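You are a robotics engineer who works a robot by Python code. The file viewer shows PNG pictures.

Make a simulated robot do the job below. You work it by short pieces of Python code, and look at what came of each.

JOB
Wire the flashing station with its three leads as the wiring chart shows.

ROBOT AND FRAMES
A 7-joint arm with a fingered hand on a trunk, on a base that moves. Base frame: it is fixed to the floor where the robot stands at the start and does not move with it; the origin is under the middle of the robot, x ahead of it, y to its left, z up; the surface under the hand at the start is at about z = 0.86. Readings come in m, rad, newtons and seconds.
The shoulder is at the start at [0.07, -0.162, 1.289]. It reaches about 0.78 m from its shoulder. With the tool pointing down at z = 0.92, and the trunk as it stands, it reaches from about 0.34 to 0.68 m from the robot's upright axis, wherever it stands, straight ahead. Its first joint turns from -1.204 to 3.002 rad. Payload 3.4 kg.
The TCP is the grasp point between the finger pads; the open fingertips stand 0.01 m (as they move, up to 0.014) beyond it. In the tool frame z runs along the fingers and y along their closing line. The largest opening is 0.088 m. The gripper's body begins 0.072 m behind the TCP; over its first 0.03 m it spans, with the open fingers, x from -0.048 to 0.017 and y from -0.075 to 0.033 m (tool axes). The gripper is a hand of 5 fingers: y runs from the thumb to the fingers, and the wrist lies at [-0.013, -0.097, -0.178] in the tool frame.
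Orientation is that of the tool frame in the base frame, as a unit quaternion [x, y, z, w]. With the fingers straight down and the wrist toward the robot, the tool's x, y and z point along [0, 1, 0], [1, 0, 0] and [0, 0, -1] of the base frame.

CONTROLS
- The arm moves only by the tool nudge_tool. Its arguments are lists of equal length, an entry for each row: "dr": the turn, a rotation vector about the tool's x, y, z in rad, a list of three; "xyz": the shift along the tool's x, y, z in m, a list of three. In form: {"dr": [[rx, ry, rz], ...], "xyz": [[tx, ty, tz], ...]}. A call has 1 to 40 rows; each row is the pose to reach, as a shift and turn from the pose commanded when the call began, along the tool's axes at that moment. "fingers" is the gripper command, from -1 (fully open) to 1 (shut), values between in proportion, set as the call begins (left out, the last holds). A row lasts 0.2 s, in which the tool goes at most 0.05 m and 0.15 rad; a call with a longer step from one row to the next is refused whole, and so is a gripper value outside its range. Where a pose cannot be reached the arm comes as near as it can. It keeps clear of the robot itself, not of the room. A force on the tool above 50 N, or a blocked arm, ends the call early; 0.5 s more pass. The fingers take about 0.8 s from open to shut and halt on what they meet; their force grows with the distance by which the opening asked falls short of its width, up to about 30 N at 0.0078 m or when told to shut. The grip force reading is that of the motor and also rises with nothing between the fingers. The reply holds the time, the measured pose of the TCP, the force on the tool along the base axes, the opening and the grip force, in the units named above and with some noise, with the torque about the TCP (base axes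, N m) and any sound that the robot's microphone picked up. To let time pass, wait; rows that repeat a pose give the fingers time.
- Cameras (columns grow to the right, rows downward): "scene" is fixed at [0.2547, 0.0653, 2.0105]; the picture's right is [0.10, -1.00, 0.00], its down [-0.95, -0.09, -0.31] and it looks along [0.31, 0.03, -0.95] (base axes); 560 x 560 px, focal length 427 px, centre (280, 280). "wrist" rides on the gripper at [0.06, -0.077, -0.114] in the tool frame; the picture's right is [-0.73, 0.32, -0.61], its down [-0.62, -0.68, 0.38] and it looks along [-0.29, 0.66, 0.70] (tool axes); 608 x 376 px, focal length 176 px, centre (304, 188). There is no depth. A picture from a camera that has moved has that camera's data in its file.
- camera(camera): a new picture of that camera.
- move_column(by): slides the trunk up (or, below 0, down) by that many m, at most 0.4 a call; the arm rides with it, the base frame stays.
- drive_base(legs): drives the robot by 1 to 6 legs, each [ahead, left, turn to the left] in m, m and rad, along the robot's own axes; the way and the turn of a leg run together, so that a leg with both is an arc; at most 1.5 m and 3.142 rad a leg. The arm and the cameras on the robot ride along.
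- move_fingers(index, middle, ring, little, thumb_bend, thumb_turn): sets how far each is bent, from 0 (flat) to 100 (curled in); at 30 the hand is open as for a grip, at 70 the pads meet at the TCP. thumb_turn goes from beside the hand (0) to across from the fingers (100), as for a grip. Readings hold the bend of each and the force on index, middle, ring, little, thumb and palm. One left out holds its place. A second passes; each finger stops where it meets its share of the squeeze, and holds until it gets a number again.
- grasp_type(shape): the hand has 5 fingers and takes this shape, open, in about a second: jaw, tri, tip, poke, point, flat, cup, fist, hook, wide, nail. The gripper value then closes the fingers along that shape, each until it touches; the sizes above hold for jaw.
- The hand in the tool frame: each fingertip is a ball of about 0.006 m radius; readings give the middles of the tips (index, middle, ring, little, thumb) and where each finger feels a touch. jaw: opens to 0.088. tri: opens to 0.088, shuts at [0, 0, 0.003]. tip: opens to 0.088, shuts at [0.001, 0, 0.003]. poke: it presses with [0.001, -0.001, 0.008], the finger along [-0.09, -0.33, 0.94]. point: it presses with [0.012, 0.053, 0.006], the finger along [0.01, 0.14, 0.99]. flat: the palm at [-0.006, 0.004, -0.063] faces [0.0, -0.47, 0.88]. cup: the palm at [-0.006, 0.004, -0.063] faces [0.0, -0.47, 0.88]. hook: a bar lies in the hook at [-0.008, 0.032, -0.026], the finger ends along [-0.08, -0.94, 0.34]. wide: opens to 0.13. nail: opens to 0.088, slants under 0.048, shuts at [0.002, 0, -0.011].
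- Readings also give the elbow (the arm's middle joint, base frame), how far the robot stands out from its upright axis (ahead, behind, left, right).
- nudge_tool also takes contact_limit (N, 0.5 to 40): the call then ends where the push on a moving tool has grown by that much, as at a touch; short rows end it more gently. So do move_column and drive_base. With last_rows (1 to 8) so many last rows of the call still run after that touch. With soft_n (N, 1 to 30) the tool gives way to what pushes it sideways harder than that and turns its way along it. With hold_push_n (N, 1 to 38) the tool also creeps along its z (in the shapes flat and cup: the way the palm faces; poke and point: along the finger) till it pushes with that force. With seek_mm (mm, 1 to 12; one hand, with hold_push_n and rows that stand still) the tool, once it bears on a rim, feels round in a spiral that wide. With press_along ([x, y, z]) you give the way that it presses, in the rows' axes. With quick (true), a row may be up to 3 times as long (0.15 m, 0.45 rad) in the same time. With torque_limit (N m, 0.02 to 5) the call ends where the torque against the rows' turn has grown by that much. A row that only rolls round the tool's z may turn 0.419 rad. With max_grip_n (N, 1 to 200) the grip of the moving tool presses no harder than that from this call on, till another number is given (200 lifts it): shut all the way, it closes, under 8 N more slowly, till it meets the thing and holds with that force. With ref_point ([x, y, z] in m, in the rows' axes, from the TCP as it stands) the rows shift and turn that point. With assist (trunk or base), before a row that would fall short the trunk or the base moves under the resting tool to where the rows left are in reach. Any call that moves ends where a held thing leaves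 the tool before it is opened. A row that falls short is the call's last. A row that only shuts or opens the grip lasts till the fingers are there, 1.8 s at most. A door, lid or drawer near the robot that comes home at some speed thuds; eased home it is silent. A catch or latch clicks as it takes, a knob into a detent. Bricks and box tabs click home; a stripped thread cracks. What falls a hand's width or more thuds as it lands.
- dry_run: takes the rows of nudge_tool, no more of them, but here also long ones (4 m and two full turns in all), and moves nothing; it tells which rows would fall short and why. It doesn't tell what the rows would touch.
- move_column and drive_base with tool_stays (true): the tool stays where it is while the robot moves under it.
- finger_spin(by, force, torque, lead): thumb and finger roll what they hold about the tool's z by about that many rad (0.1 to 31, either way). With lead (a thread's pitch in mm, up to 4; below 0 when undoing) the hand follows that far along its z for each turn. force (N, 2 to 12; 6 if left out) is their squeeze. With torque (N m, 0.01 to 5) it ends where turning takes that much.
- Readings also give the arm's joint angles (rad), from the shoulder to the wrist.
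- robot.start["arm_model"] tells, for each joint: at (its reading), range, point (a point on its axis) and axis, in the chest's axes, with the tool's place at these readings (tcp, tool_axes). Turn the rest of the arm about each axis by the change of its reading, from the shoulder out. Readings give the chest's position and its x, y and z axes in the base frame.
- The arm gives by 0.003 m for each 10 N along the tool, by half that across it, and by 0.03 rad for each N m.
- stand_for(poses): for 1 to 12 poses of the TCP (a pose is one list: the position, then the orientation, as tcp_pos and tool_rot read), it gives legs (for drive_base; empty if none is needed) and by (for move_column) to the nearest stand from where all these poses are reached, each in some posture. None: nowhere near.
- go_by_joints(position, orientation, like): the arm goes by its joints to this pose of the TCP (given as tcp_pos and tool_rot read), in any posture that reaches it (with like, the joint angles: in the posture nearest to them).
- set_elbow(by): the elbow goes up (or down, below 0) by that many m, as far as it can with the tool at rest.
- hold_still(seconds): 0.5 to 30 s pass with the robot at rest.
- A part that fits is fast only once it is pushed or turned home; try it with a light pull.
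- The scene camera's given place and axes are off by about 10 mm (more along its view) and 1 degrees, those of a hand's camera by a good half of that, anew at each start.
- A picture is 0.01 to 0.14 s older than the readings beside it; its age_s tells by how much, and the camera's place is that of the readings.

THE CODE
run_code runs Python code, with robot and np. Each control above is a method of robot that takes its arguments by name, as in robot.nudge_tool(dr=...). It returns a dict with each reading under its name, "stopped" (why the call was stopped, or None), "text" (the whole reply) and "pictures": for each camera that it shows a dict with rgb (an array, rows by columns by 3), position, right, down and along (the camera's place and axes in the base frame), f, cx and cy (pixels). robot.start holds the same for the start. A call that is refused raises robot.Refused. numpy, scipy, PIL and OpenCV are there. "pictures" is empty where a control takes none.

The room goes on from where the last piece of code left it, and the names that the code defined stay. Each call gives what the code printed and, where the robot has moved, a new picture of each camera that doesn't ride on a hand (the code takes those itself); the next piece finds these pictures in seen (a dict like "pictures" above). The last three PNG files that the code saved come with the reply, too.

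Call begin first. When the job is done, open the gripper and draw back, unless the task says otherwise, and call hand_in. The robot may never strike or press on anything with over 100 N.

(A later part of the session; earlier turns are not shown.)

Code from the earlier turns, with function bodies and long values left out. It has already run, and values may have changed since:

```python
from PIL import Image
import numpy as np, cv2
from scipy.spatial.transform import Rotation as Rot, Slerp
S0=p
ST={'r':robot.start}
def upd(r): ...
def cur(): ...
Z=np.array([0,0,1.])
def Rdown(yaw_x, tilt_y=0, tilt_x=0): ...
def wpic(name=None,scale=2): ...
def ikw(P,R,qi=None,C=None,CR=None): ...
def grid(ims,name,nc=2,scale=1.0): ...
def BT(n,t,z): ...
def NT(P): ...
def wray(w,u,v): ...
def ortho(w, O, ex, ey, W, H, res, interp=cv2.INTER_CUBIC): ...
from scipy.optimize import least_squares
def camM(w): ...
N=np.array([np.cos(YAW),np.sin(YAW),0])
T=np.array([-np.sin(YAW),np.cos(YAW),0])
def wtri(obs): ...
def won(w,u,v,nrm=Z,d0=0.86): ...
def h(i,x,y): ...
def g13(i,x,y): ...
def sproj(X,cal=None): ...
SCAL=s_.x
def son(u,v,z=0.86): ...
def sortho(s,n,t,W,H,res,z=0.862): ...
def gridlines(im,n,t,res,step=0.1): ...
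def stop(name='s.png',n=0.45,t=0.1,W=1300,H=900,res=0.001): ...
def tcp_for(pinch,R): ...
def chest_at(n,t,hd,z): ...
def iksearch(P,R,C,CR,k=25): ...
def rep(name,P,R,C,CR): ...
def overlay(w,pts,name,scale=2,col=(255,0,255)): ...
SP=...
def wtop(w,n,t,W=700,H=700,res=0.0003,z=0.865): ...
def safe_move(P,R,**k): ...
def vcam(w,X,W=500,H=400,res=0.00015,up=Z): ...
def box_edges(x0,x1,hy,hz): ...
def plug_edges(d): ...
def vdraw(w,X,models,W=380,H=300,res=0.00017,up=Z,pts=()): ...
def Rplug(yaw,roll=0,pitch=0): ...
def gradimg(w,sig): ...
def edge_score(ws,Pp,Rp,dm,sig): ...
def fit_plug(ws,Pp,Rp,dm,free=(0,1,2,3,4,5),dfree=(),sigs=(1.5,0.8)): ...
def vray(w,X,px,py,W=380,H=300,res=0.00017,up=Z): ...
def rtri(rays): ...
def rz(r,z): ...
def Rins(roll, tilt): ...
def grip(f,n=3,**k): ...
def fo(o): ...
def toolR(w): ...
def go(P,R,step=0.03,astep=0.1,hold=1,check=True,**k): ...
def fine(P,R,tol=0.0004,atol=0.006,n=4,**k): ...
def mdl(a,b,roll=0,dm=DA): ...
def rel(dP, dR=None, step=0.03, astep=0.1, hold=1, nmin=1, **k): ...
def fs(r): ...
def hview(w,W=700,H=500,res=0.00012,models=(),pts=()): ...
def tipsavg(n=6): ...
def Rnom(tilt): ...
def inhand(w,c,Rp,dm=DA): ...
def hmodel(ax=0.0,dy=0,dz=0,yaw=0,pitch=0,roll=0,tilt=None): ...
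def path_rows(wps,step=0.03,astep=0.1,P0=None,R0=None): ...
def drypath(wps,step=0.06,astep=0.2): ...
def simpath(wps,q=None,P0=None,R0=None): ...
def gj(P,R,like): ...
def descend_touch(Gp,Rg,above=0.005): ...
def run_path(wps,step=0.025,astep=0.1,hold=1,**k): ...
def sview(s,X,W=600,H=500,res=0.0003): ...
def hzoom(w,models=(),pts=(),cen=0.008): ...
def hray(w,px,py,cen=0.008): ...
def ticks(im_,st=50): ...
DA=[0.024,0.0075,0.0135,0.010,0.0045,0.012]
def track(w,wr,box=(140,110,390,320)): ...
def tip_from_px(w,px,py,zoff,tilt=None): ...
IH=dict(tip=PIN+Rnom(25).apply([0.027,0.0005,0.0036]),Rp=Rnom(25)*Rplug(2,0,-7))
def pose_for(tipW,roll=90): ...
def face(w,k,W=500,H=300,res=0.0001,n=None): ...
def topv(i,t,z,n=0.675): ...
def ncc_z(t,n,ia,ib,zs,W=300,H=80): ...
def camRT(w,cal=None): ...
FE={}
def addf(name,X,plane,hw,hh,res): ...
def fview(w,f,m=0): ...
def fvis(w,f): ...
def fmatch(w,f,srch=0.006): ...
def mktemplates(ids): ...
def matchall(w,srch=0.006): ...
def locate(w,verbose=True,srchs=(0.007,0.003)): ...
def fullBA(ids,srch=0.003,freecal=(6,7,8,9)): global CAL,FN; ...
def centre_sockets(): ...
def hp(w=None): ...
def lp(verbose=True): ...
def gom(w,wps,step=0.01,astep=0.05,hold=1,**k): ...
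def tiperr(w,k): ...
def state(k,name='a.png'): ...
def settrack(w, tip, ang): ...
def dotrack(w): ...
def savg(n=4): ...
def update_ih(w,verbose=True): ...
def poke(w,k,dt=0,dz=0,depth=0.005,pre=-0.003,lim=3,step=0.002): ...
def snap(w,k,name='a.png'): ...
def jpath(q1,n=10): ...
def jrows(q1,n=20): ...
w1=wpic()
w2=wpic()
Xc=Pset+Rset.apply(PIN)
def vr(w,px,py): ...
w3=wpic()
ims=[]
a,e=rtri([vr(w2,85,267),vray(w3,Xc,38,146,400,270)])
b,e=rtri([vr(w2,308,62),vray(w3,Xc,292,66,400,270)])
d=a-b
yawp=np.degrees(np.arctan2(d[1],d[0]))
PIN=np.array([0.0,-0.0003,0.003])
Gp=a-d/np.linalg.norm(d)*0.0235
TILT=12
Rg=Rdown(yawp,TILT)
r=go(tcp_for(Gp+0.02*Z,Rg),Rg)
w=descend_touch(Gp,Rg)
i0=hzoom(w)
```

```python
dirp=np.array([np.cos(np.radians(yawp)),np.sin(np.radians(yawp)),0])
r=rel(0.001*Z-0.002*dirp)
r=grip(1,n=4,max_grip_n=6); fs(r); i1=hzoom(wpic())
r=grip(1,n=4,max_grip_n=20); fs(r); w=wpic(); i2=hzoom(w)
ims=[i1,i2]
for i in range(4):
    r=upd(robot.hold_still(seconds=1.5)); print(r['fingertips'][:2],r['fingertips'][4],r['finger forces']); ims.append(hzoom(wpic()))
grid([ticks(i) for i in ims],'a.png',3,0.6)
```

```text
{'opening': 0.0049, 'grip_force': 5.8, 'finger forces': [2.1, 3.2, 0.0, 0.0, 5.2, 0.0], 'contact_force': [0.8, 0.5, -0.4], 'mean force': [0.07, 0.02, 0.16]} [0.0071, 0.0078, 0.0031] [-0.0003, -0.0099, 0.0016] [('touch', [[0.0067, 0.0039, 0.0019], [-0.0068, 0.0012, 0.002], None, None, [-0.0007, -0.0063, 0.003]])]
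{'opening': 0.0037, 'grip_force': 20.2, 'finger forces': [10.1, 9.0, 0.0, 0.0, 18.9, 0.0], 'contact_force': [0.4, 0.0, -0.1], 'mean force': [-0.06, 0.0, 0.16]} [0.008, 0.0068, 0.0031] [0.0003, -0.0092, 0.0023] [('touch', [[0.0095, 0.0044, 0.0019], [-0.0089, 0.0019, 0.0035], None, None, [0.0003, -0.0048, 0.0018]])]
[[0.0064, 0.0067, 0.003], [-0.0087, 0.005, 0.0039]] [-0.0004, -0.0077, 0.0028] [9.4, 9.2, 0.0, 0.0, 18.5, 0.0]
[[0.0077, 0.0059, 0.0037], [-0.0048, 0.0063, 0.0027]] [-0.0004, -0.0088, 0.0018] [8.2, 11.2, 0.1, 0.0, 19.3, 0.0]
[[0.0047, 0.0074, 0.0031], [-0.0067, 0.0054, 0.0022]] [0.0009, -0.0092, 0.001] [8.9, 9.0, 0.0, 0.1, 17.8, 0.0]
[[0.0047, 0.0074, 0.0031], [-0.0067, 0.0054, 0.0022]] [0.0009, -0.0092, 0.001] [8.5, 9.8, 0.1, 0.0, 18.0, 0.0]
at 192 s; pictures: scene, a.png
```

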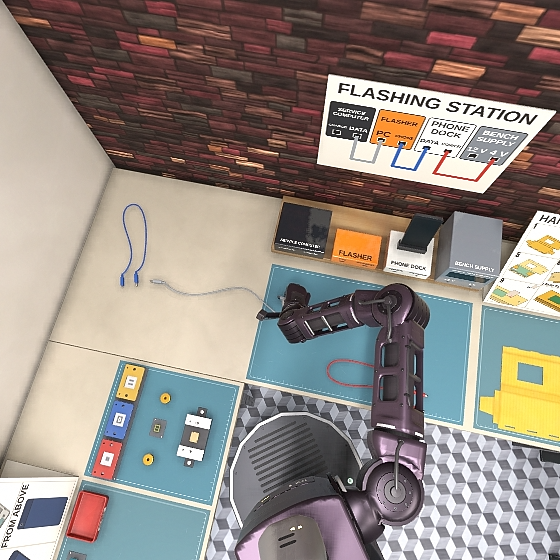

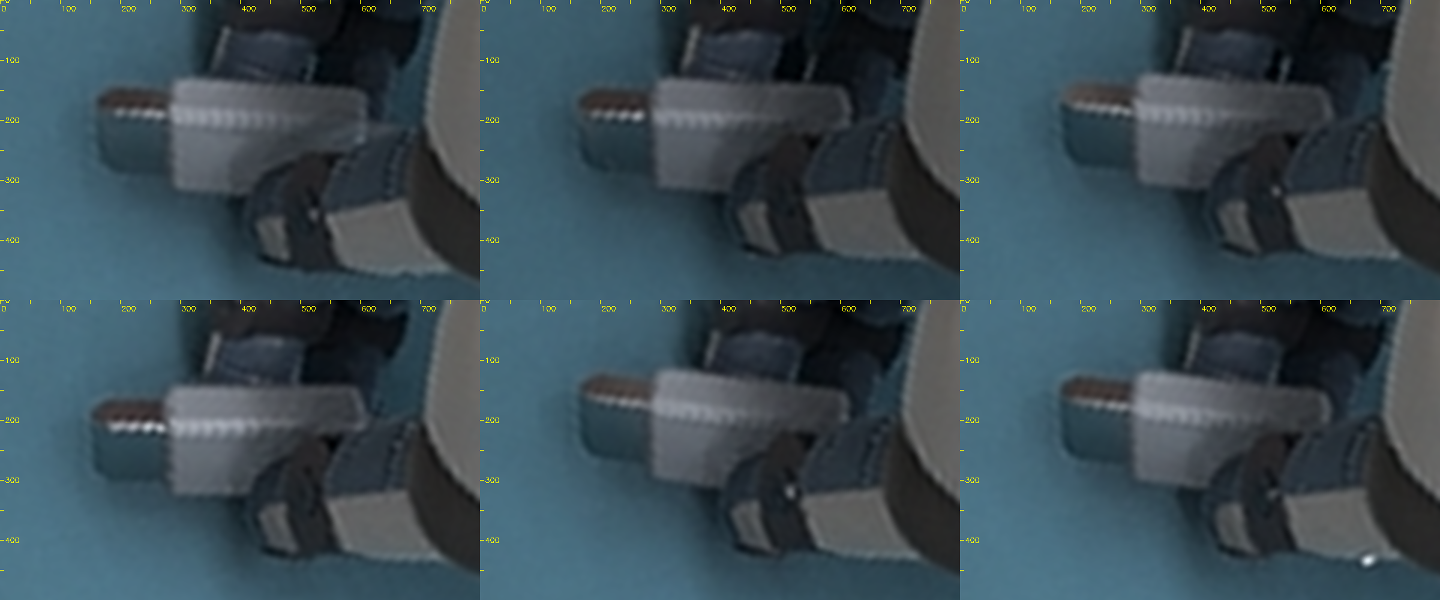

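```python
w=wpic(); settrack(w,(172,205),-6)
print(ST['r']['bend'])
r=upd(robot.move_fingers(little=100)); print(r['text'])
for i in range(10):
    r=upd(robot.hold_still(seconds=1.0)); w=wpic(); s_,tp,an=dotrack(w); print(round(s_,2),tp.round(0),an,r['finger forces'],r['bend'])
Image.fromarray(ticks(hzoom(w))).resize((480,300)).save('a.png')
```

```text
[70.0, 70.0, 100.0, 100.0, 67.0, 100.0]
time_s: 192.7
tcp_pos: [0.5427, 0.0845, 0.872]
tool_rot: [0.778, 0.62, 0.082, -0.065]
contact_force: [-0.4, 0.0, 0.4]
mean force: [0.14, -0.03, -0.15]
ft_torque: [0.01, 0.01, 0.03]
opening: 0.0016
grip_force: 17.7
shape: fingers
bend: [70.0, 70.0, 100.0, 100.0, 67.0, 100.0]
finger forces: [7.7, 10.2, 0.0, 0.0, 18.0, 0.1]
fingertips: [[0.006, 0.0066, 0.003], [-0.0067, 0.0054, 0.0022], [-0.0211, -0.0044, -0.054], [-0.0298, -0.0082, -0.0567], [0.0009, -0.0092, 0.001]]
touch: [[0.0064, 0.0044, 0.0021], [-0.007, 0.0025, 0.0032], -, -, [-0.0014, -0.0051, 0.0028]]
joint angles: [1.482, 0.672, -2.253, 1.799, -2.613, 1.134, -0.661]
elbow: [0.445, -0.1353, 1.2182]
trunk travel left (down, up): [-0.744, 0.196]
robot x, y, heading: [0.0014, 0.0014, 0.506]
stands out: [0.545, 0.261, 0.261, 0.415]
chest position: [0.0025, -0.0012, 1.2579]
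chest axes: [[0.8737, 0.4865, -0.0009], [-0.4865, 0.8737, 0.0016], [0.0016, -0.001, 1.0]]
0.99 [170. 207.] -6.0 [7.8, 10.2, 0.1, 0.0, 18.0, 0.0] [70.0, 70.0, 100.0, 100.0, 67.0, 100.0]
0.99 [170. 207.] -6.0 [7.8, 10.2, 0.0, 0.1, 18.1, 0.0] [70.0, 70.0, 100.0, 100.0, 67.0, 100.0]
0.99 [170. 207.] -6.0 [7.8, 10.2, 0.0, 0.0, 18.1, 0.1] [70.0, 70.0, 100.0, 100.0, 67.0, 100.0]
0.99 [170. 207.] -6.0 [7.7, 10.2, 0.1, 0.1, 18.0, 0.0] [70.0, 70.0, 100.0, 100.0, 67.0, 100.0]
0.99 [170. 207.] -6.0 [7.7, 10.3, 0.1, 0.0, 18.0, 0.0] [70.0, 70.0, 100.0, 100.0, 67.0, 100.0]
0.99 [170. 207.] -6.0 [7.9, 10.2, 0.1, 0.0, 18.0, 0.0] [70.0, 70.0, 100.0, 100.0, 67.0, 100.0]
0.99 [170. 207.] -6.0 [7.8, 10.1, 0.0, 0.0, 18.0, 0.1] [70.0, 70.0, 100.0, 100.0, 67.0, 100.0]
0.99 [170. 207.] -6.0 [7.8, 10.1, 0.1, 0.0, 18.0, 0.0] [70.0, 70.0, 100.0, 100.0, 67.0, 100.0]
0.99 [170. 207.] -6.0 [7.8, 10.2, 0.0, 0.0, 18.0, 0.0] [70.0, 70.0, 100.0, 100.0, 67.0, 100.0]
0.99 [170. 207.] -6.0 [7.9, 10.2, 0.0, 0.0, 18.0, 0.0] [70.0, 70.0, 100.0, 100.0, 67.0, 100.0]
at 203 s; pictures: scene, a.png
```

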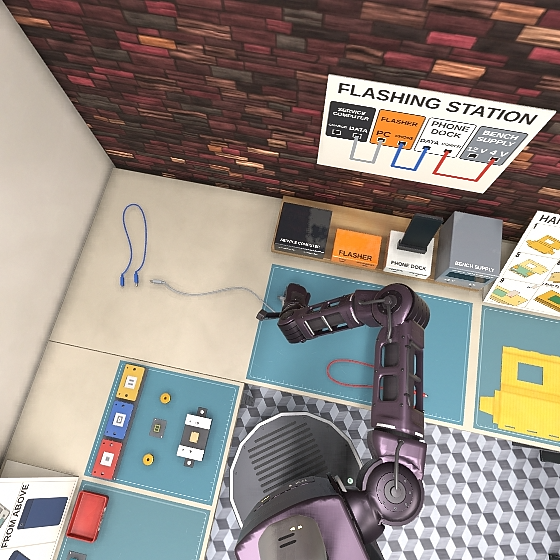

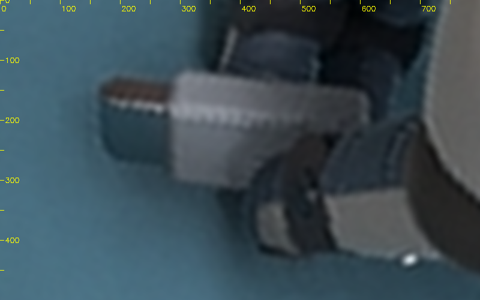

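```python
def touchavg(n=6):
    L=[]
    for i in range(n):
        r=upd(robot.hold_still(seconds=0.5)); t=r.get('touch'); L.append([t[j] if t and t[j] else [np.nan]*3 for j in (0,1,4)])
    return np.nanmean(L,0)
tv=touchavg(8); print(tv*1000)
r=rel(0.06*Z,step=0.008); fs(r)
R9=Rins(90,18)
wps=[(BT(0.52,0.13,0.95),Rot.from_euler('z',40,degrees=True)*Rins(55,15)),(BT(0.52,0.12,0.95),Rot.from_euler('z',15,degrees=True)*Rins(80,15)),(BT(0.56,0.11,0.93),R9)]
print(drypath(wps+[(BT(0.645,0.1085,0.905),R9)])); r=run_path(wps); fs(r)
# scene calibration on landmarks
def scal_refine(s):
    global SCAL
    for it in range(2):
        X=[];U=[]
        for k,f in FE.items():
            if f['tm'] is None or f['plane']=='front': continue
            m_=14 if f['plane']=='wall' else 20
            W_,H_=2*(f['hw']+m_)+1,2*(f['hh']+m_)+1
            G=f['X']+((np.arange(W_)-(W_-1)/2)*f['res'])[None,:,None]*f['ex']+((np.arange(H_)-(H_-1)/2)*f['res'])[:,None,None]*f['ey']
            uv=sproj(G).astype(np.float32)
            if uv.min()<0 or uv.max()>559: continue
            b=cv2.remap(s['rgb'],uv[...,0],uv[...,1],cv2.INTER_CUBIC).astype(np.float32).mean(2)
            m=cv2.matchTemplate(b,cv2.GaussianBlur(f['tm'],(0,0),0.0011/f['res']),cv2.TM_CCOEFF_NORMED); a,c=np.unravel_index(m.argmax(),m.shape)
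            if m.max()<0.75 or a in(0,2*m_) or c in(0,2*m_): continue
            X.append(f['X']); U.append(sproj(f['X']+f['ex']*(c-m_)*f['res']+f['ey']*(a-m_)*f['res'])); 
            if f['plane']=='top': X+=[X[-1]]*2; U+=[U[-1]]*2
        X=np.array(X);U=np.array(U)
        s_=least_squares(lambda c:np.r_[(sproj(X,c)-U).ravel(),c[:3]/0.1],SCAL,loss='soft_l1',f_scale=0.2); SCAL=s_.x
    e=sproj(X)-U; print(len(X),SCAL,np.median(np.abs(e),0)); print([(NT(x).round(2).tolist(),ee.round(2).tolist()) for x,ee in list(zip(X,e))[:36:3]])
s=savg(); scal_refine(s)
```

```text
[[ 5.975   4.1625  2.15  ]
 [-6.8625  2.1875  2.95  ]
 [-0.15   -5.125   3.2875]]
{'opening': 0.0016, 'grip_force': 18.0, 'finger forces': [7.8, 10.3, 0.0, 0.1, 17.9, 0.1], 'contact_force': [0.0, 0.4, 0.0], 'mean force': None} [0.006, 0.0066, 0.003] [0.0009, -0.0092, 0.001] [('touch', [[0.0058, 0.0034, 0.002], [-0.0072, 0.0019, 0.0027], None, None, [0.0006, -0.0053, 0.0019]])]
(15, 'every row is in reach')
[0.5229 0.131  0.9506] [1.475, 1.04, -1.936, 1.695, -1.515, 0.796, -0.862] 18.5 [-0.3, 0.2, 0.3]
[0.521  0.1187 0.9514] [1.253, 1.215, -1.861, 1.792, -1.346, 0.328, -0.71] 18.4 [0.1, 0.4, -0.4]
[0.5616 0.1099 0.9304] [1.196, 1.171, -1.972, 1.709, -1.272, -0.072, -0.574] 18.2 [0.0, -0.5, 0.4]
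{'opening': 0.0018, 'grip_force': 18.2, 'finger forces': [7.9, 10.3, 0.1, 0.0, 18.0, 0.0], 'contact_force': [0.0, -0.5, 0.4], 'mean force': None} [0.006, 0.0066, 0.003] [0.0009, -0.0092, 0.001] [('touch', [[0.0058, 0.004, 0.0026], [-0.007, 0.0022, 0.003], None, None, [0.0003, -0.0051, 0.0021]])]
82 [-0.0003  0.0002 -0.0071 -0.021  -0.0061  0.0116] [0.1994 0.2129]
[([0.67, 0.02, 0.93], [-0.42, 0.05]), ([0.67, 0.0, 0.93], [-0.42, 0.05]), ([0.67, -0.03, 0.93], [-0.29, -0.03]), ([0.67, -0.04, 0.93], [-0.29, -0.03]), ([0.67, -0.12, 0.93], [-0.18, 0.09]), ([0.67, -0.15, 0.93], [0.15, 0.26]), ([0.67, 0.18, 0.94], [-1.3, -0.12]), ([0.67, 0.14, 0.94], [-0.76, -0.02]), ([0.62, 0.22, 0.86], [-0.67, -0.09]), ([0.85, -0.28, 1.17], [1.95, -0.1]), ([0.85, -0.22, 1.24], [2.03, -0.18]), ([0.85, -0.1, 1.17], [0.79, -0.63])]
at 216 s; pictures: scene
```

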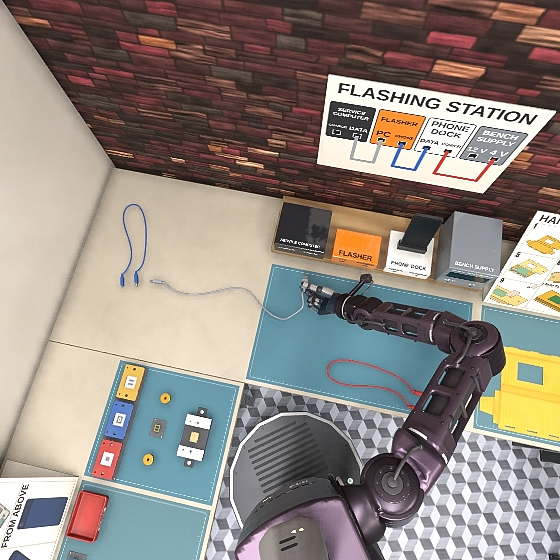

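```python
MS=camM(S0); SCAL=np.r_[SCAL[:6],0,0]
def sproj(X,cal=None):
    cal=SCAL if cal is None else cal
    c=S0['position']+cal[:3]; M=MS@Rot.from_rotvec(cal[3:6]).as_matrix(); d=(np.asarray(X)-c)@M
    x=d[...,:2]/d[...,2:3]; return x*(1+cal[7]*(x**2).sum(-1,keepdims=True))*(S0['f']+cal[6])+279.5
def sray(u,v):
    M=MS@Rot.from_rotvec(SCAL[3:6]).as_matrix(); c=S0['position']+SCAL[:3]; xd=(np.array([u,v])-279.5)/(S0['f']+SCAL[6]); x=xd.copy()
    for _ in range(10): x=xd/(1+SCAL[7]*(x@x))
    d=M@np.r_[x,1]; return c,d/np.linalg.norm(d)
scal_refine(s); scal_refine(s)
w=lp(); P,R=hp(w); Xp=P+R.apply(PIN); print(NT(Xp),dotrack(w))
grid([ticks(sview(s,Xp+0.01*N,500,500,0.00015)),ticks(hzoom(w))[:,:700][:, :500],],'a.png')
```

```text
82 [-0.0058 -0.0024  0.0088 -0.0202 -0.0079  0.012   5.789   0.0134] [0.2019 0.2674]
[([0.67, 0.02, 0.93], [-0.48, 0.05]), ([0.67, 0.0, 0.93], [-0.37, 0.07]), ([0.67, -0.03, 0.93], [-0.36, -0.04]), ([0.67, -0.04, 0.93], [-0.24, -0.02]), ([0.67, -0.12, 0.93], [-0.02, 0.12]), ([0.67, -0.15, 0.93], [0.2, 0.27]), ([0.67, 0.18, 0.94], [-1.34, -0.11]), ([0.67, 0.14, 0.94], [-0.8, -0.0]), ([0.62, 0.22, 0.86], [-0.6, -0.08]), ([0.85, -0.28, 1.17], [1.58, -0.21]), ([0.85, -0.22, 1.24], [1.58, -0.26]), ([0.85, -0.1, 1.17], [0.7, -0.24])]
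82 [-0.0073 -0.0026  0.0131 -0.02   -0.008   0.0121  7.3866  0.0163] [0.2838 0.2526]
[([0.67, 0.02, 0.93], [-0.46, 0.05]), ([0.67, 0.0, 0.93], [-0.35, 0.07]), ([0.67, -0.03, 0.93], [-0.34, -0.03]), ([0.67, -0.04, 0.93], [-0.23, -0.01]), ([0.67, -0.12, 0.93], [-0.02, 0.13]), ([0.67, -0.15, 0.93], [0.21, 0.18]), ([0.67, 0.18, 0.94], [-1.32, -0.11]), ([0.67, 0.14, 0.94], [-0.78, -0.01]), ([0.62, 0.22, 0.86], [-0.61, -0.08]), ([0.85, -0.28, 1.17], [1.76, -0.43]), ([0.85, -0.22, 1.24], [1.54, -0.15]), ([0.85, -0.1, 1.17], [0.15, -0.3])]
loc 169 dx mm [ 0.2 -1.7 -1.2] rot deg [ 0.3  -0.19  0.29] n 24 med 0.04 {'s_cCH': 0.1, 'l_cCH': 0.1, 's_cD': 0.0, 'l_cD': 0.0, 'tc0': 0.1, 'tc1': 0.0, 'tc2': 0.1, 'mTL': 0.1}
[0.5604 0.1107 0.9303] (0.21066267788410187, array([165.8258, 101.8599]), np.float64(18.0))
at 216 s; pictures: a.png
```

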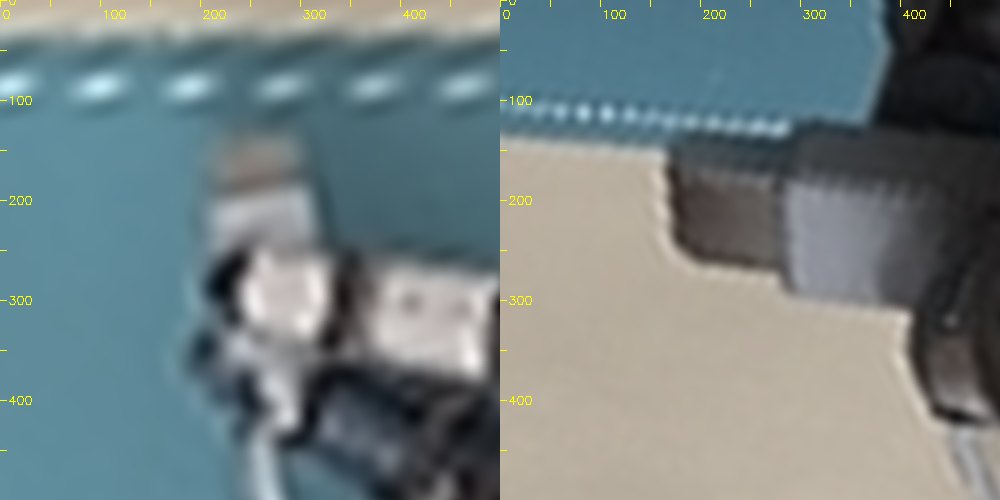

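```python
FE_all=FE; FE={k:f for k,f in FE_all.items() if f['plane']!='wall' or (f['X']@T<0.15)}
SCAL[6:]=0
import io,contextlib
def scal_local(s):
    global SCAL
    for it in range(3):
        X=[];U=[];Wt=[]
        for k,f in FE.items():
            if f['tm'] is None or f['plane']=='front': continue
            m_=14 if f['plane']=='wall' else 20
            W_,H_=2*(f['hw']+m_)+1,2*(f['hh']+m_)+1
            G=f['X']+((np.arange(W_)-(W_-1)/2)*f['res'])[None,:,None]*f['ex']+((np.arange(H_)-(H_-1)/2)*f['res'])[:,None,None]*f['ey']
            uv=sproj(G).astype(np.float32)
            if uv.min()<0 or uv.max()>559: continue
            b=cv2.remap(s['rgb'],uv[...,0],uv[...,1],cv2.INTER_CUBIC).astype(np.float32).mean(2)
            m=cv2.matchTemplate(b,cv2.GaussianBlur(f['tm'],(0,0),0.0011/f['res']),cv2.TM_CCOEFF_NORMED); a,c=np.unravel_index(m.argmax(),m.shape)
            if m.max()<0.7 or a in(0,2*m_) or c in(0,2*m_): continue
            X.append(f['X']); U.append(sproj(f['X']+f['ex']*(c-m_)*f['res']+f['ey']*(a-m_)*f['res'])); Wt.append(1 if f['plane']=='top' else 0.2)
        X=np.array(X);U=np.array(U);Wt=np.array(Wt)[:,None]
        s_=least_squares(lambda c:np.r_[((sproj(X,c)-U)*Wt).ravel(),c[:3]/0.1,c[6]/30,c[7]/0.1],SCAL,loss='soft_l1',f_scale=0.3,x_scale=[.01]*6+[1,.01]); SCAL=s_.x
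    e=sproj(X)-U; print(len(X),SCAL); print([(round(float(x@T),2),ee.round(2).tolist()) for x,ee,ww in zip(X,e,Wt) if ww==1], np.abs(e[Wt[:,0]<1]).mean(0))
scal_local(s); FE=FE_all
Xs=Xp+0.01*N
def svray(X,px,py,W=500,H=500,res=0.00015): return sray(*sproj(X-T*(px-(W-1)/2)*res-N*(py-(H-1)/2)*res))
def sdraw(s,X,models,W=500,H=500,res=0.00015):
    im_=sview(s,X,W,H,res).copy(); c=S0['position']+SCAL[:3]
    def pp(Y):
        Y=c+(Y-c)*(X[2]-c[2])/(Y[2]-c[2]); return (int(16*((X-Y)@T/res+(W-1)/2)),int(16*((X-Y)@N/res+(H-1)/2)))
    for (Pp,Rp,dm) in models:
        for a,b,n1,n2 in plug_edges(dm):
            A=Pp+Rp.apply(a);B=Pp+Rp.apply(b); v=c-(A+B)/2
            if Rp.apply(n1)@v>0.3 or Rp.apply(n2)@v>0.3: cv2.line(im_,pp(A),pp(B),(255,255,0),1,cv2.LINE_AA,4)
    return im_
DA=[0.025,0.008,0.015,0.010,0.0045,0.012]
TILT=24
m=hmodel(0.003,dy=0.0,dz=0.0015,yaw=-3,roll=5)
grid([ticks(sview(s,Xs,500,500,0.00015)),sdraw(s,Xs,[inhand(w,*m)]),hzoom(w,[inhand(w,*m)])[:,130:630]],'a.png',3)
```

```text
29 [-0.0117 -0.0012 -0.0002 -0.0137 -0.0087  0.0118 -0.1031  0.0051]
[(0.02, [-0.01, 0.03]), (0.0, [-0.01, 0.02]), (-0.03, [0.0, -0.08]), (-0.04, [0.0, -0.08]), (-0.12, [-0.14, -0.0]), (-0.15, [0.08, 0.04]), (0.18, [-0.43, -0.05]), (0.14, [-0.0, 0.03]), (0.1, [-0.0, 0.03]), (0.22, [0.42, 0.1])] [0.2115 0.2809]
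at 216 s; pictures: a.png
```

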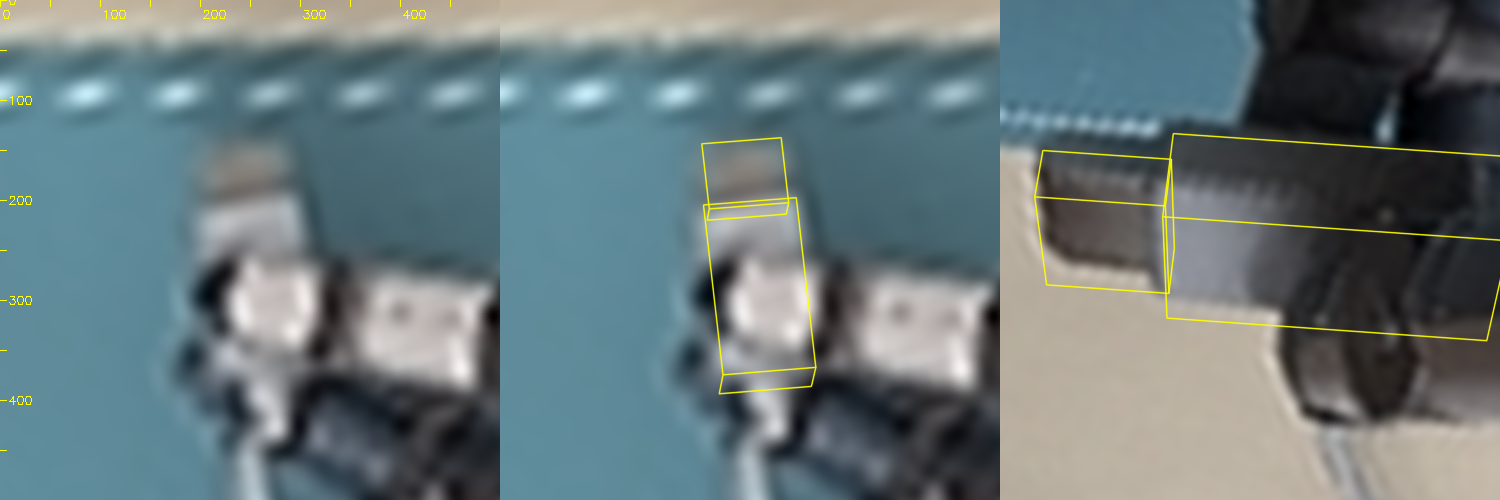

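```python
IH['zoff']=0.0014; IH['tip'],o=tip_from_px(w,168,203,IH['zoff']); print(o)
IH['Rp']=Rnom(TILT)*Rplug(-5,5,0)
r=gom(w,[pose_for(SP['cD']-0.03*N+0.004*Z)],step=0.01,astep=0.04,hold=2,contact_limit=3); print(r['joint angles'])
w=lp(); tiperr(w,'cD')
r=gom(w,[pose_for(SP['cD']-0.007*N)],step=0.005,astep=0.04,hold=2,contact_limit=3); print(r['joint angles']); fs(r)
w=lp(); tiperr(w,'cD'); snap(w,'cD')
```

```text
[ 0.0266 -0.0029  0.0014]
[1.403, 1.009, -2.325, 1.607, -0.801, -0.288, -0.894]
loc 170 dx mm [-0.2 -1.6 -1.1] rot deg [ 0.31 -0.16  0.48] n 27 med 0.06 {'l_cCH': 0.1, 's_cD': 0.0, 'l_cD': 0.0, 's_fPC': 0.1, 'l_fPC': 0.0, 'tf0': 0.0, 'tc0': 0.0, 'tc1': 0.1, 'tc2': 0.0}
tip-socket mm (n,t,z) [-31.41   0.25   4.32] axis [ 1.    -0.005  0.003]
[1.251, 1.026, -2.086, 1.478, -0.92, -0.138, -0.857]
{'opening': 0.0018, 'grip_force': 18.5, 'finger forces': [8.1, 10.3, 0.0, 0.0, 18.1, 0.0], 'contact_force': [-0.1, -0.6, -0.8], 'mean force': [0.03, 0.22, -0.24]} [0.006, 0.0066, 0.003] [0.0009, -0.0092, 0.001] [('touch', [[0.0058, 0.0042, 0.0031], [-0.0066, 0.0019, 0.0029], None, None, [0.0003, -0.0055, 0.002]])]
loc 171 dx mm [ 0.3 -1.2 -2.3] rot deg [ 0.44 -0.19  0.43] n 23 med 0.06 {'l_cD': 0.0, 's_fPC': 0.1, 'l_fPC': 0.0, 'tf0': 0.1, 'tc0': 0.1, 'tc1': 0.1, 'tc2': 0.1}
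tip-socket mm (n,t,z) [-7.5   0.46  0.33] axis [1.    0.005 0.001]
at 220 s; pictures: scene, a.png
```

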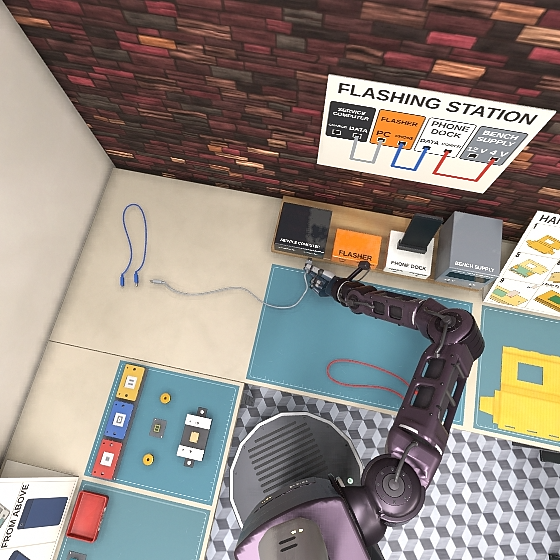

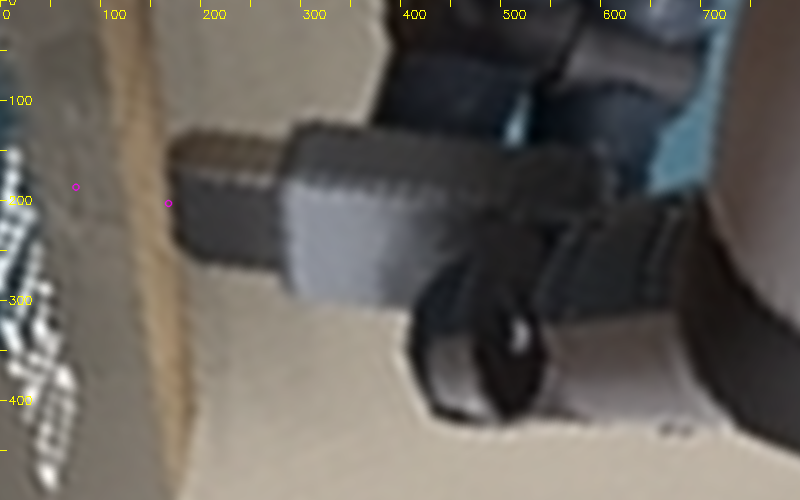

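```python
IH['tip'],o=tip_from_px(w,168,197,IH['zoff']); tiperr(w,'cD')
def poke(w,k,dt=0,dz=0,depth=0.005,pre=-0.003,lim=4,step=0.002):
    P,R=hp(w); off=dt*T+dz*Z
    f=lambda n:(SP[k]+off+n*N-R.apply(IH['tip']),R)
    r=gom(w,([f(pre)] if pre is not None else [])+[f(depth)],step=step,hold=2,contact_limit=lim)
    w=lp(False); e=tiperr(w,k); print('force',NT(r.get('mean force') or r['contact_force']),r['finger forces'],[l for l in r['text'].split('\n') if 'sound' in l or 'click' in l])
    return w,e,r
w,e,r=poke(w,'cD'); snap(w,'cD')
```

```text
tip-socket mm (n,t,z) [-7.41  0.42 -0.23] axis [1.    0.005 0.001]
STOPPED stopped in row 8: the force on the tool changed by as much a [-0.1, -0.3, 0.4]
tip-socket mm (n,t,z) [ 2.85 -0.41 -1.11] axis [1.    0.005 0.002]
force [-0.063  -0.3099  0.4   ] [7.8, 10.6, 0.0, 0.0, 18.6, 0.1] []
at 222 s; pictures: scene, a.png
```

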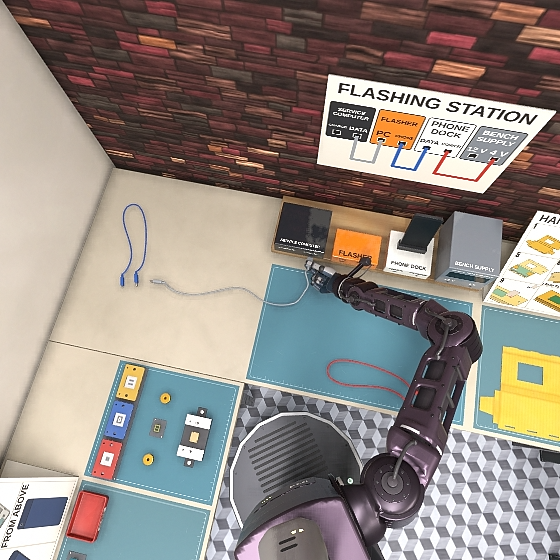

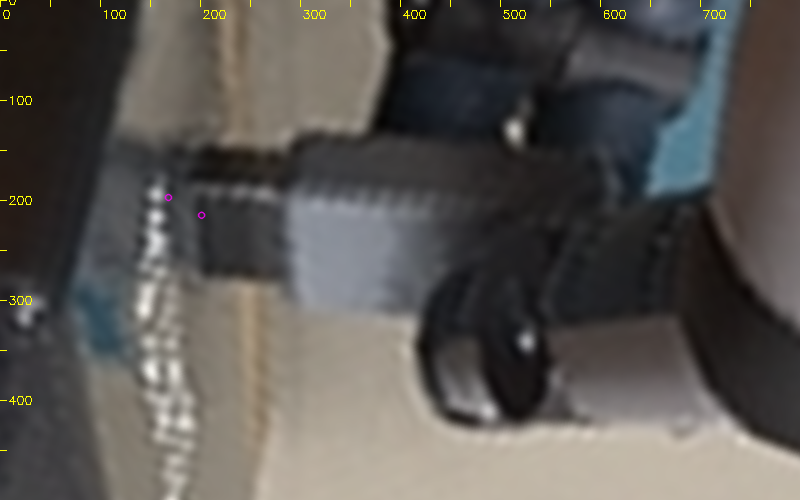

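```python
r=rel(0.009*N+0.0006*Z+0.0002*T,step=0.0015,hold=2,contact_limit=12); print(r['text'].split('joint angles')[0][-520:]); print([l for l in r['text'].split('\n') if 'sound' in l or 'click' in l])
w=lp(False); tiperr(w,'cD'); snap(w,'cD')
```

```text
tool_rot: [0.71, -0.152, 0.22, -0.651]
contact_force: [-10.4, 2.4, -2.2]
mean force: [-9.76, 1.98, -1.49]
ft_torque: [-0.01, 0.02, 0.03]
opening: 0.0019
grip_force: 19.9
shape: fingers
bend: [70.0, 70.0, 100.0, 100.0, 67.0, 100.0]
finger forces: [8.5, 11.8, 0.0, 0.0, 19.1, 0.0]
fingertips: [[0.006, 0.0066, 0.003], [-0.0077, 0.006, 0.0034], [-0.0211, -0.0044, -0.054], [-0.0298, -0.0082, -0.0567], [-0.0009, -0.0087, 0.0024]]
touch: [[0.0064, 0.003, 0.0018], [-0.0065, 0.0026, 0.0024], -, -, [-0.0013, -0.005, 0.0023]]

[]
tip-socket mm (n,t,z) [ 6.6  0.3 -1.9] axis [ 1.     0.011 -0.002]
at 224 s; pictures: scene, a.png
```

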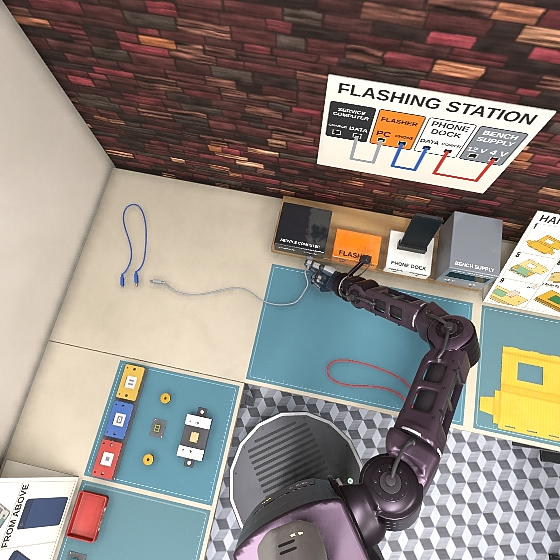

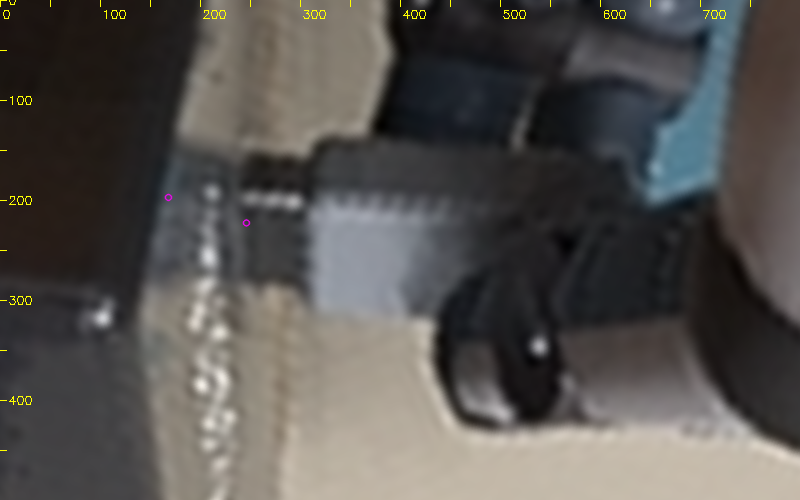

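```python
def push(d,lim,k,extra=np.zeros(3)):
    r=rel(d*N+extra,step=0.001,hold=2,contact_limit=lim)
    print('F',NT(r.get('mean force') or r['contact_force']).round(1),r['finger forces'],r.get('touch'),[l for l in r['text'].split('\n') if 'sound' in l or 'click' in l])
    w=lp(False); tiperr(w,k); snap(w,k); return w,r
w,r=push(0.007,10,'cD')
```

```text
F [-11.8   0.4  -1.4] [7.9, 11.8, 0.1, 0.0, 19.4, 0.0] [[0.0051, 0.0025, 0.0026], [-0.0069, 0.0025, 0.0033], None, None, [-0.0024, -0.0051, 0.0014]] []
tip-socket mm (n,t,z) [11.78  0.24 -2.36] axis [ 1.     0.012 -0.003]
at 226 s; pictures: scene, a.png
```

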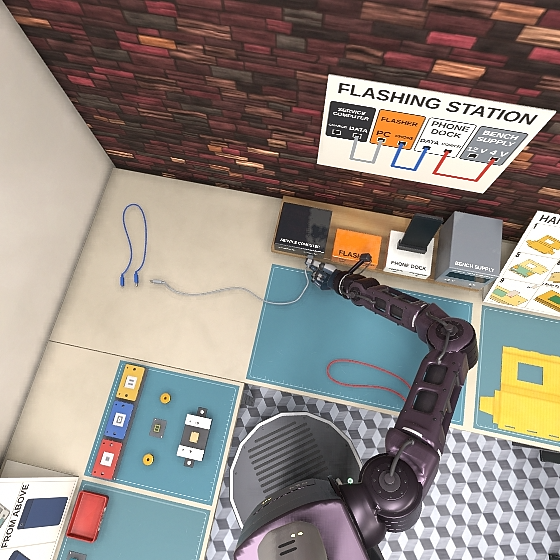

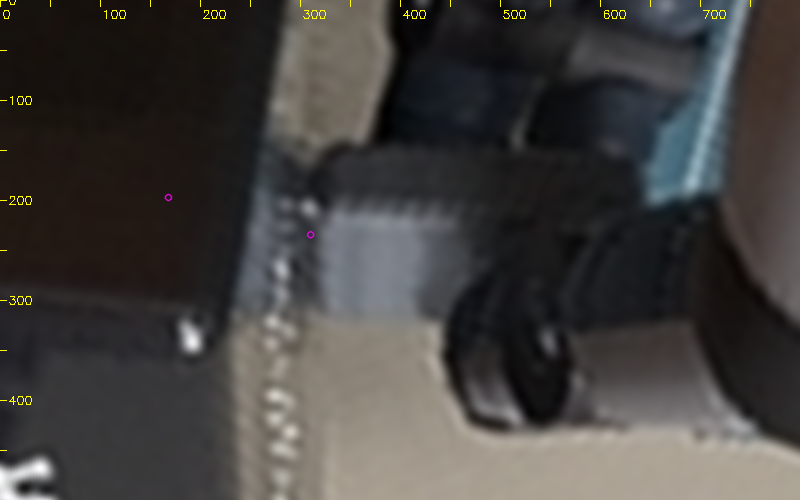

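```python
w,r=push(0.004,9,'cD'); print(r['text'][-300:])
```

```text
F [-15.4  -0.6  -1.9] [8.5, 12.2, 0.0, 0.0, 20.4, 0.0] [[0.0067, 0.0029, 0.0015], [-0.0068, 0.0034, 0.0029], None, None, [-0.0043, -0.0045, 0.0019]] []
tip-socket mm (n,t,z) [14.45 -0.07 -2.34] axis [ 1.     0.015 -0.006]
n about the tool's z of: [1.047, 0.0]
trunk travel left (down, up): [-0.757, 0.183]
robot x, y, heading: [0.0013, 0.0014, 0.506]
stands out: [0.6, 0.261, 0.261, 0.474]
chest position: [-0.002, -0.0025, 1.2721]
chest axes: [[0.8737, 0.4865, 0.0017], [-0.4865, 0.8737, 0.0006], [-0.0012, -0.0014, 1.0]]
at 227 s; pictures: scene, a.png
```

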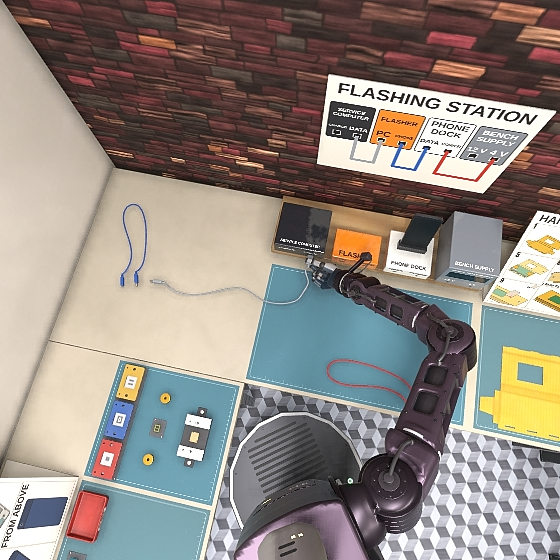

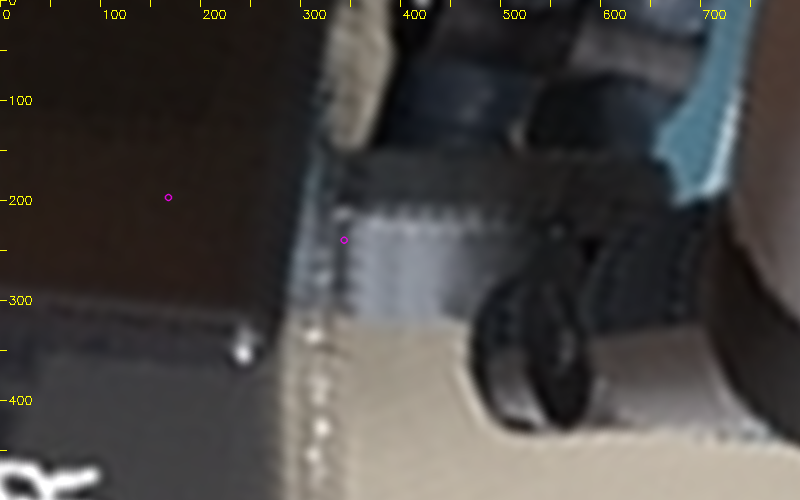

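```python
w,r=push(0.0025,8,'cD')
```

```text
F [-15.8  -0.4  -1.4] [9.3, 12.0, 0.0, 0.0, 20.5, 0.0] [[0.0059, 0.0044, 0.0032], [-0.0075, 0.0029, 0.0023], None, None, [-0.0046, -0.0044, 0.0019]] []
tip-socket mm (n,t,z) [15.55 -0.22 -2.35] axis [ 1.     0.016 -0.006]
at 229 s; pictures: scene, a.png
```

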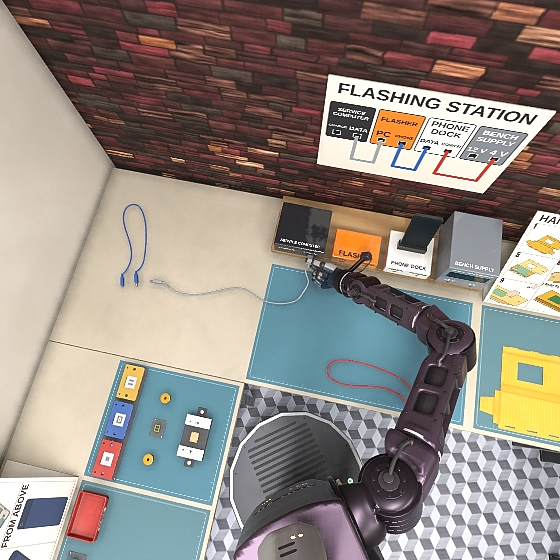

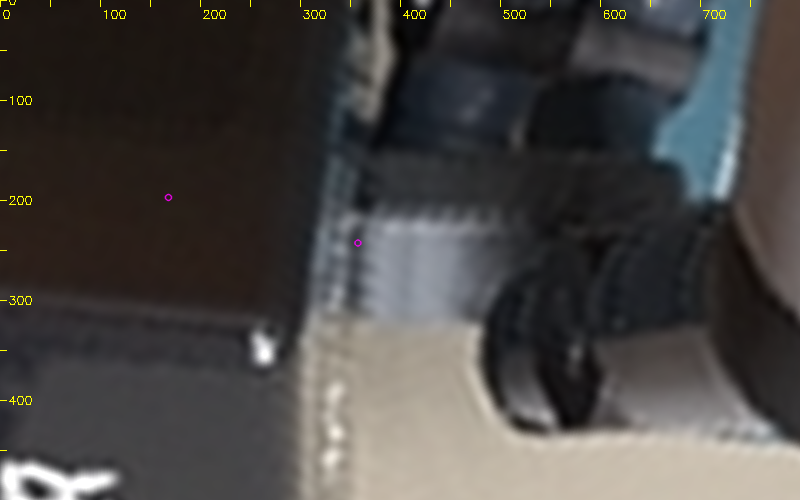

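```python
def Fm(r): return NT(r.get('mean force') or r['contact_force'])
def unload(target=2.0,maxn=10):
    for i in range(maxn):
        f=Fm(upd(robot.hold_still(seconds=0.5))); print('F',f.round(1))
        if f[0]>target-0.7: break
        rel(-N*min(0.003,max(0.001,(target-f[0])*0.00035))+np.clip(f[1],-3,3)*0.0001*T+np.clip(f[2],-3,3)*0.0001*Z,step=0.001,hold=1)
unload(2.5)
w=lp(False); tiperr(w,'cD'); i0=hzoom(w,pts=[SP['cD']])
r=grip(fo(0.016),n=3); fs(r); print(r['shape'])
w=lp(False); i1=hzoom(w,pts=[SP['cD']])
grid([ticks(i0),ticks(i1)],'a.png',2,0.8)
```

```text
F [-16.2  -0.6  -1.4]
F [-11.2  -0.9  -2.6]
F [-8.1 -0.4 -1.4]
F [-4.9 -0.3 -1.4]
F [-2.8 -0.3 -0.2]
F [ 0.7 -1.2 -0.2]
F [ 2.3 -1.1  0. ]
tip-socket mm (n,t,z) [12.77 -0.59 -1.65] axis [1.    0.005 0.   ]
{'opening': 0.0171, 'grip_force': 0.1, 'finger forces': [0.0, 0.0, 0.0, 0.0, 0.1, 0.0], 'contact_force': [-0.1, -0.3, 0.3], 'mean force': [0.45, -0.52, 0.19]} [0.0071, 0.0134, 0.0034] [-0.0017, -0.0152, 0.0019] []
tri
at 239 s; pictures: scene, a.png
```

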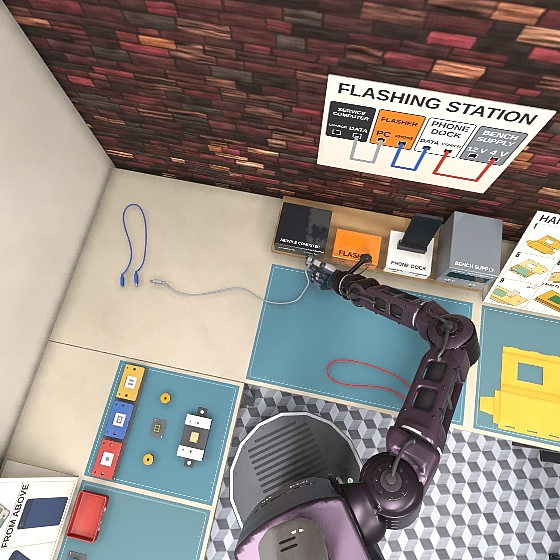

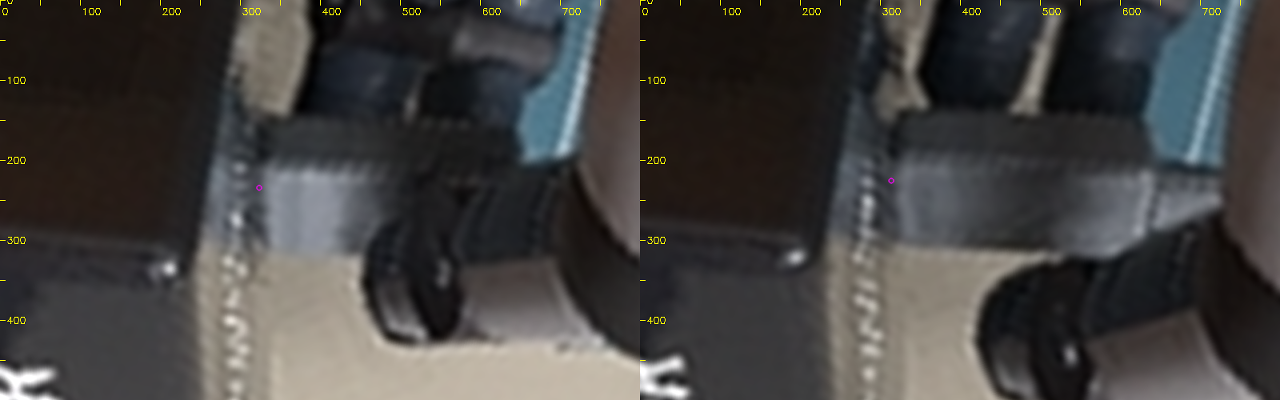

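```python
r=rel(-0.005*N-0.002*T,step=0.003,contact_limit=4)
r=rel(-0.025*T-0.006*N,step=0.005,contact_limit=4)
r=rel(0.03*Z+0.003*N,step=0.006,contact_limit=4)
w=lp(); print(NT(camRT(w)[0]))
def seat(w,k,W=600,H=400,res=0.0001):
    # view with N to the left, marks on the face plane and every mm in front of it
    X=SP[k]; c,_=camRT(w); d=(X-c)/np.linalg.norm(X-c); ey=np.cross(d,-N); ey/=np.linalg.norm(ey); ex=-N
    im_=ortho(w,X-0.018*N,ex,ey,W,H,res,cv2.INTER_LANCZOS4)[0].copy(); x0=(W-1)/2-0.018/res
    for j in range(0,40):
        x=int(round(x0+j*0.001/res)); L=40 if j==0 else (20 if j%5==0 else 8)
        cv2.line(im_,(x,0),(x,L),(255,255,0),1); cv2.line(im_,(x,H-L),(x,H),(255,255,0),1)
    return im_
Image.fromarray(seat(w,'cD',900,450,0.00006)).save('a.png')
```

```text
loc 192 dx mm [-0.7 -1.8 -1.3] rot deg [ 0.27 -0.28  0.47] n 27 med 0.09 {'l_fPC': 0.0, 'tf0': 0.1, 'tf1': 0.1, 'tc0': 0.0, 'tc1': 0.1, 'tc2': 0.0}
[ 0.6352 -0.0378  1.0205]
at 243 s; pictures: scene, a.png
```

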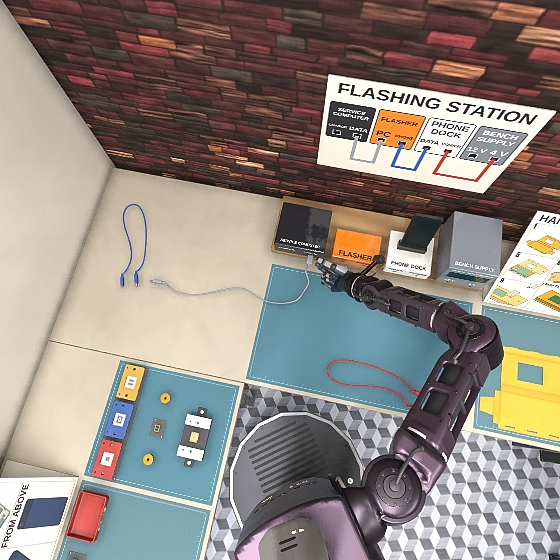

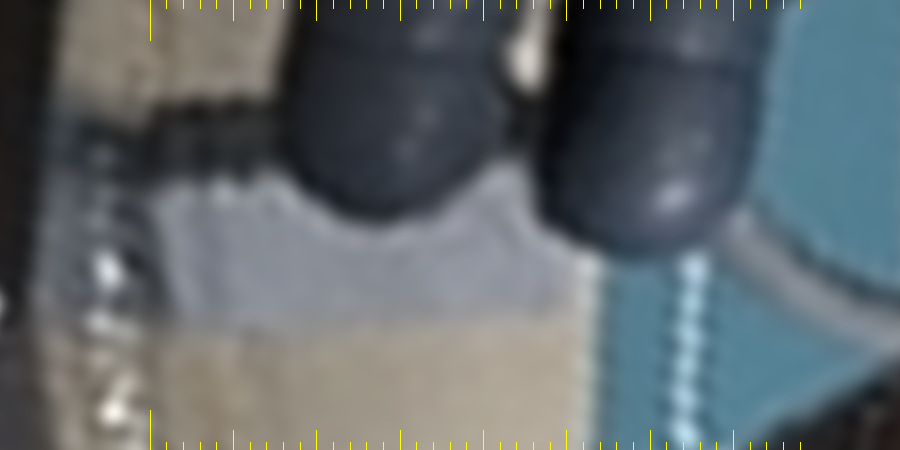

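```python
r=rel(-0.07*N-0.01*T+0.03*Z,step=0.02)
def jmove(P,R,like,n=16):
    q1,e,_=ikw(P,R,like); print('q1',q1.round(2),round(e,4)); jpath(q1)
    dr,xyz=jrows(q1,n); t=robot.dry_run(dr=dr,xyz=xyz)['text']
    if not t.startswith('every'): raise RuntimeError(t[:300])
    r=upd(robot.nudge_tool(dr=dr,xyz=xyz)); print(r['stopped'],r['joint angles']); return r
r=jmove(BT(0.50,0.10,0.99),Rot.from_euler('z',40,degrees=True)*Rins(50,15),[1.47,1.07,-1.88,1.73,-1.54,0.85,-0.83])
r=go(BT(0.50,0.14,0.99),Rdown(80,5,0)); print(r['joint angles'])
r=upd(robot.drive_base(legs=[[0,0,0.72]])); print(r['robot x, y, heading'],NT(cur()[0]))
r=go(BT(0.53,0.49,0.93),Rdown(95,0,-20)); w1=wpic(); print(r['joint angles'])
r=go(BT(0.49,0.48,0.92),Rdown(100,-10,-30)); w2=wpic(); print(r['joint angles'])
Xc=BT(0.506,0.515,0.867)
grid([ticks(vcam(w_,Xc,500,350,0.00015)) for w_ in (w1,w2)],'a.png')
```

```text
q1 [ 1.57  1.17 -1.91  1.93 -1.67  0.95 -0.69] 0.0001
lowest 0.927 max n 0.593 [[0.56, 0.07, 0.97], [0.52, 0.11, 0.98], [0.49, 0.13, 0.99], [0.47, 0.13, 0.99], [0.47, 0.12, 0.99], [0.5, 0.1, 0.99]]
None [1.82, 1.105, -2.26, 1.918, -1.595, 0.803, -0.688]
[1.855, 0.679, -2.335, 2.084, -2.302, 1.281, -0.796]
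[0.0044, -0.0014, 1.228] [0.2862 0.4351 0.9921]
[1.532, 0.651, -2.342, 1.192, -2.377, 1.19, -0.918]
[1.491, 0.538, -2.435, 1.274, -2.478, 1.4, -0.878]
at 258 s; pictures: scene, a.png
```

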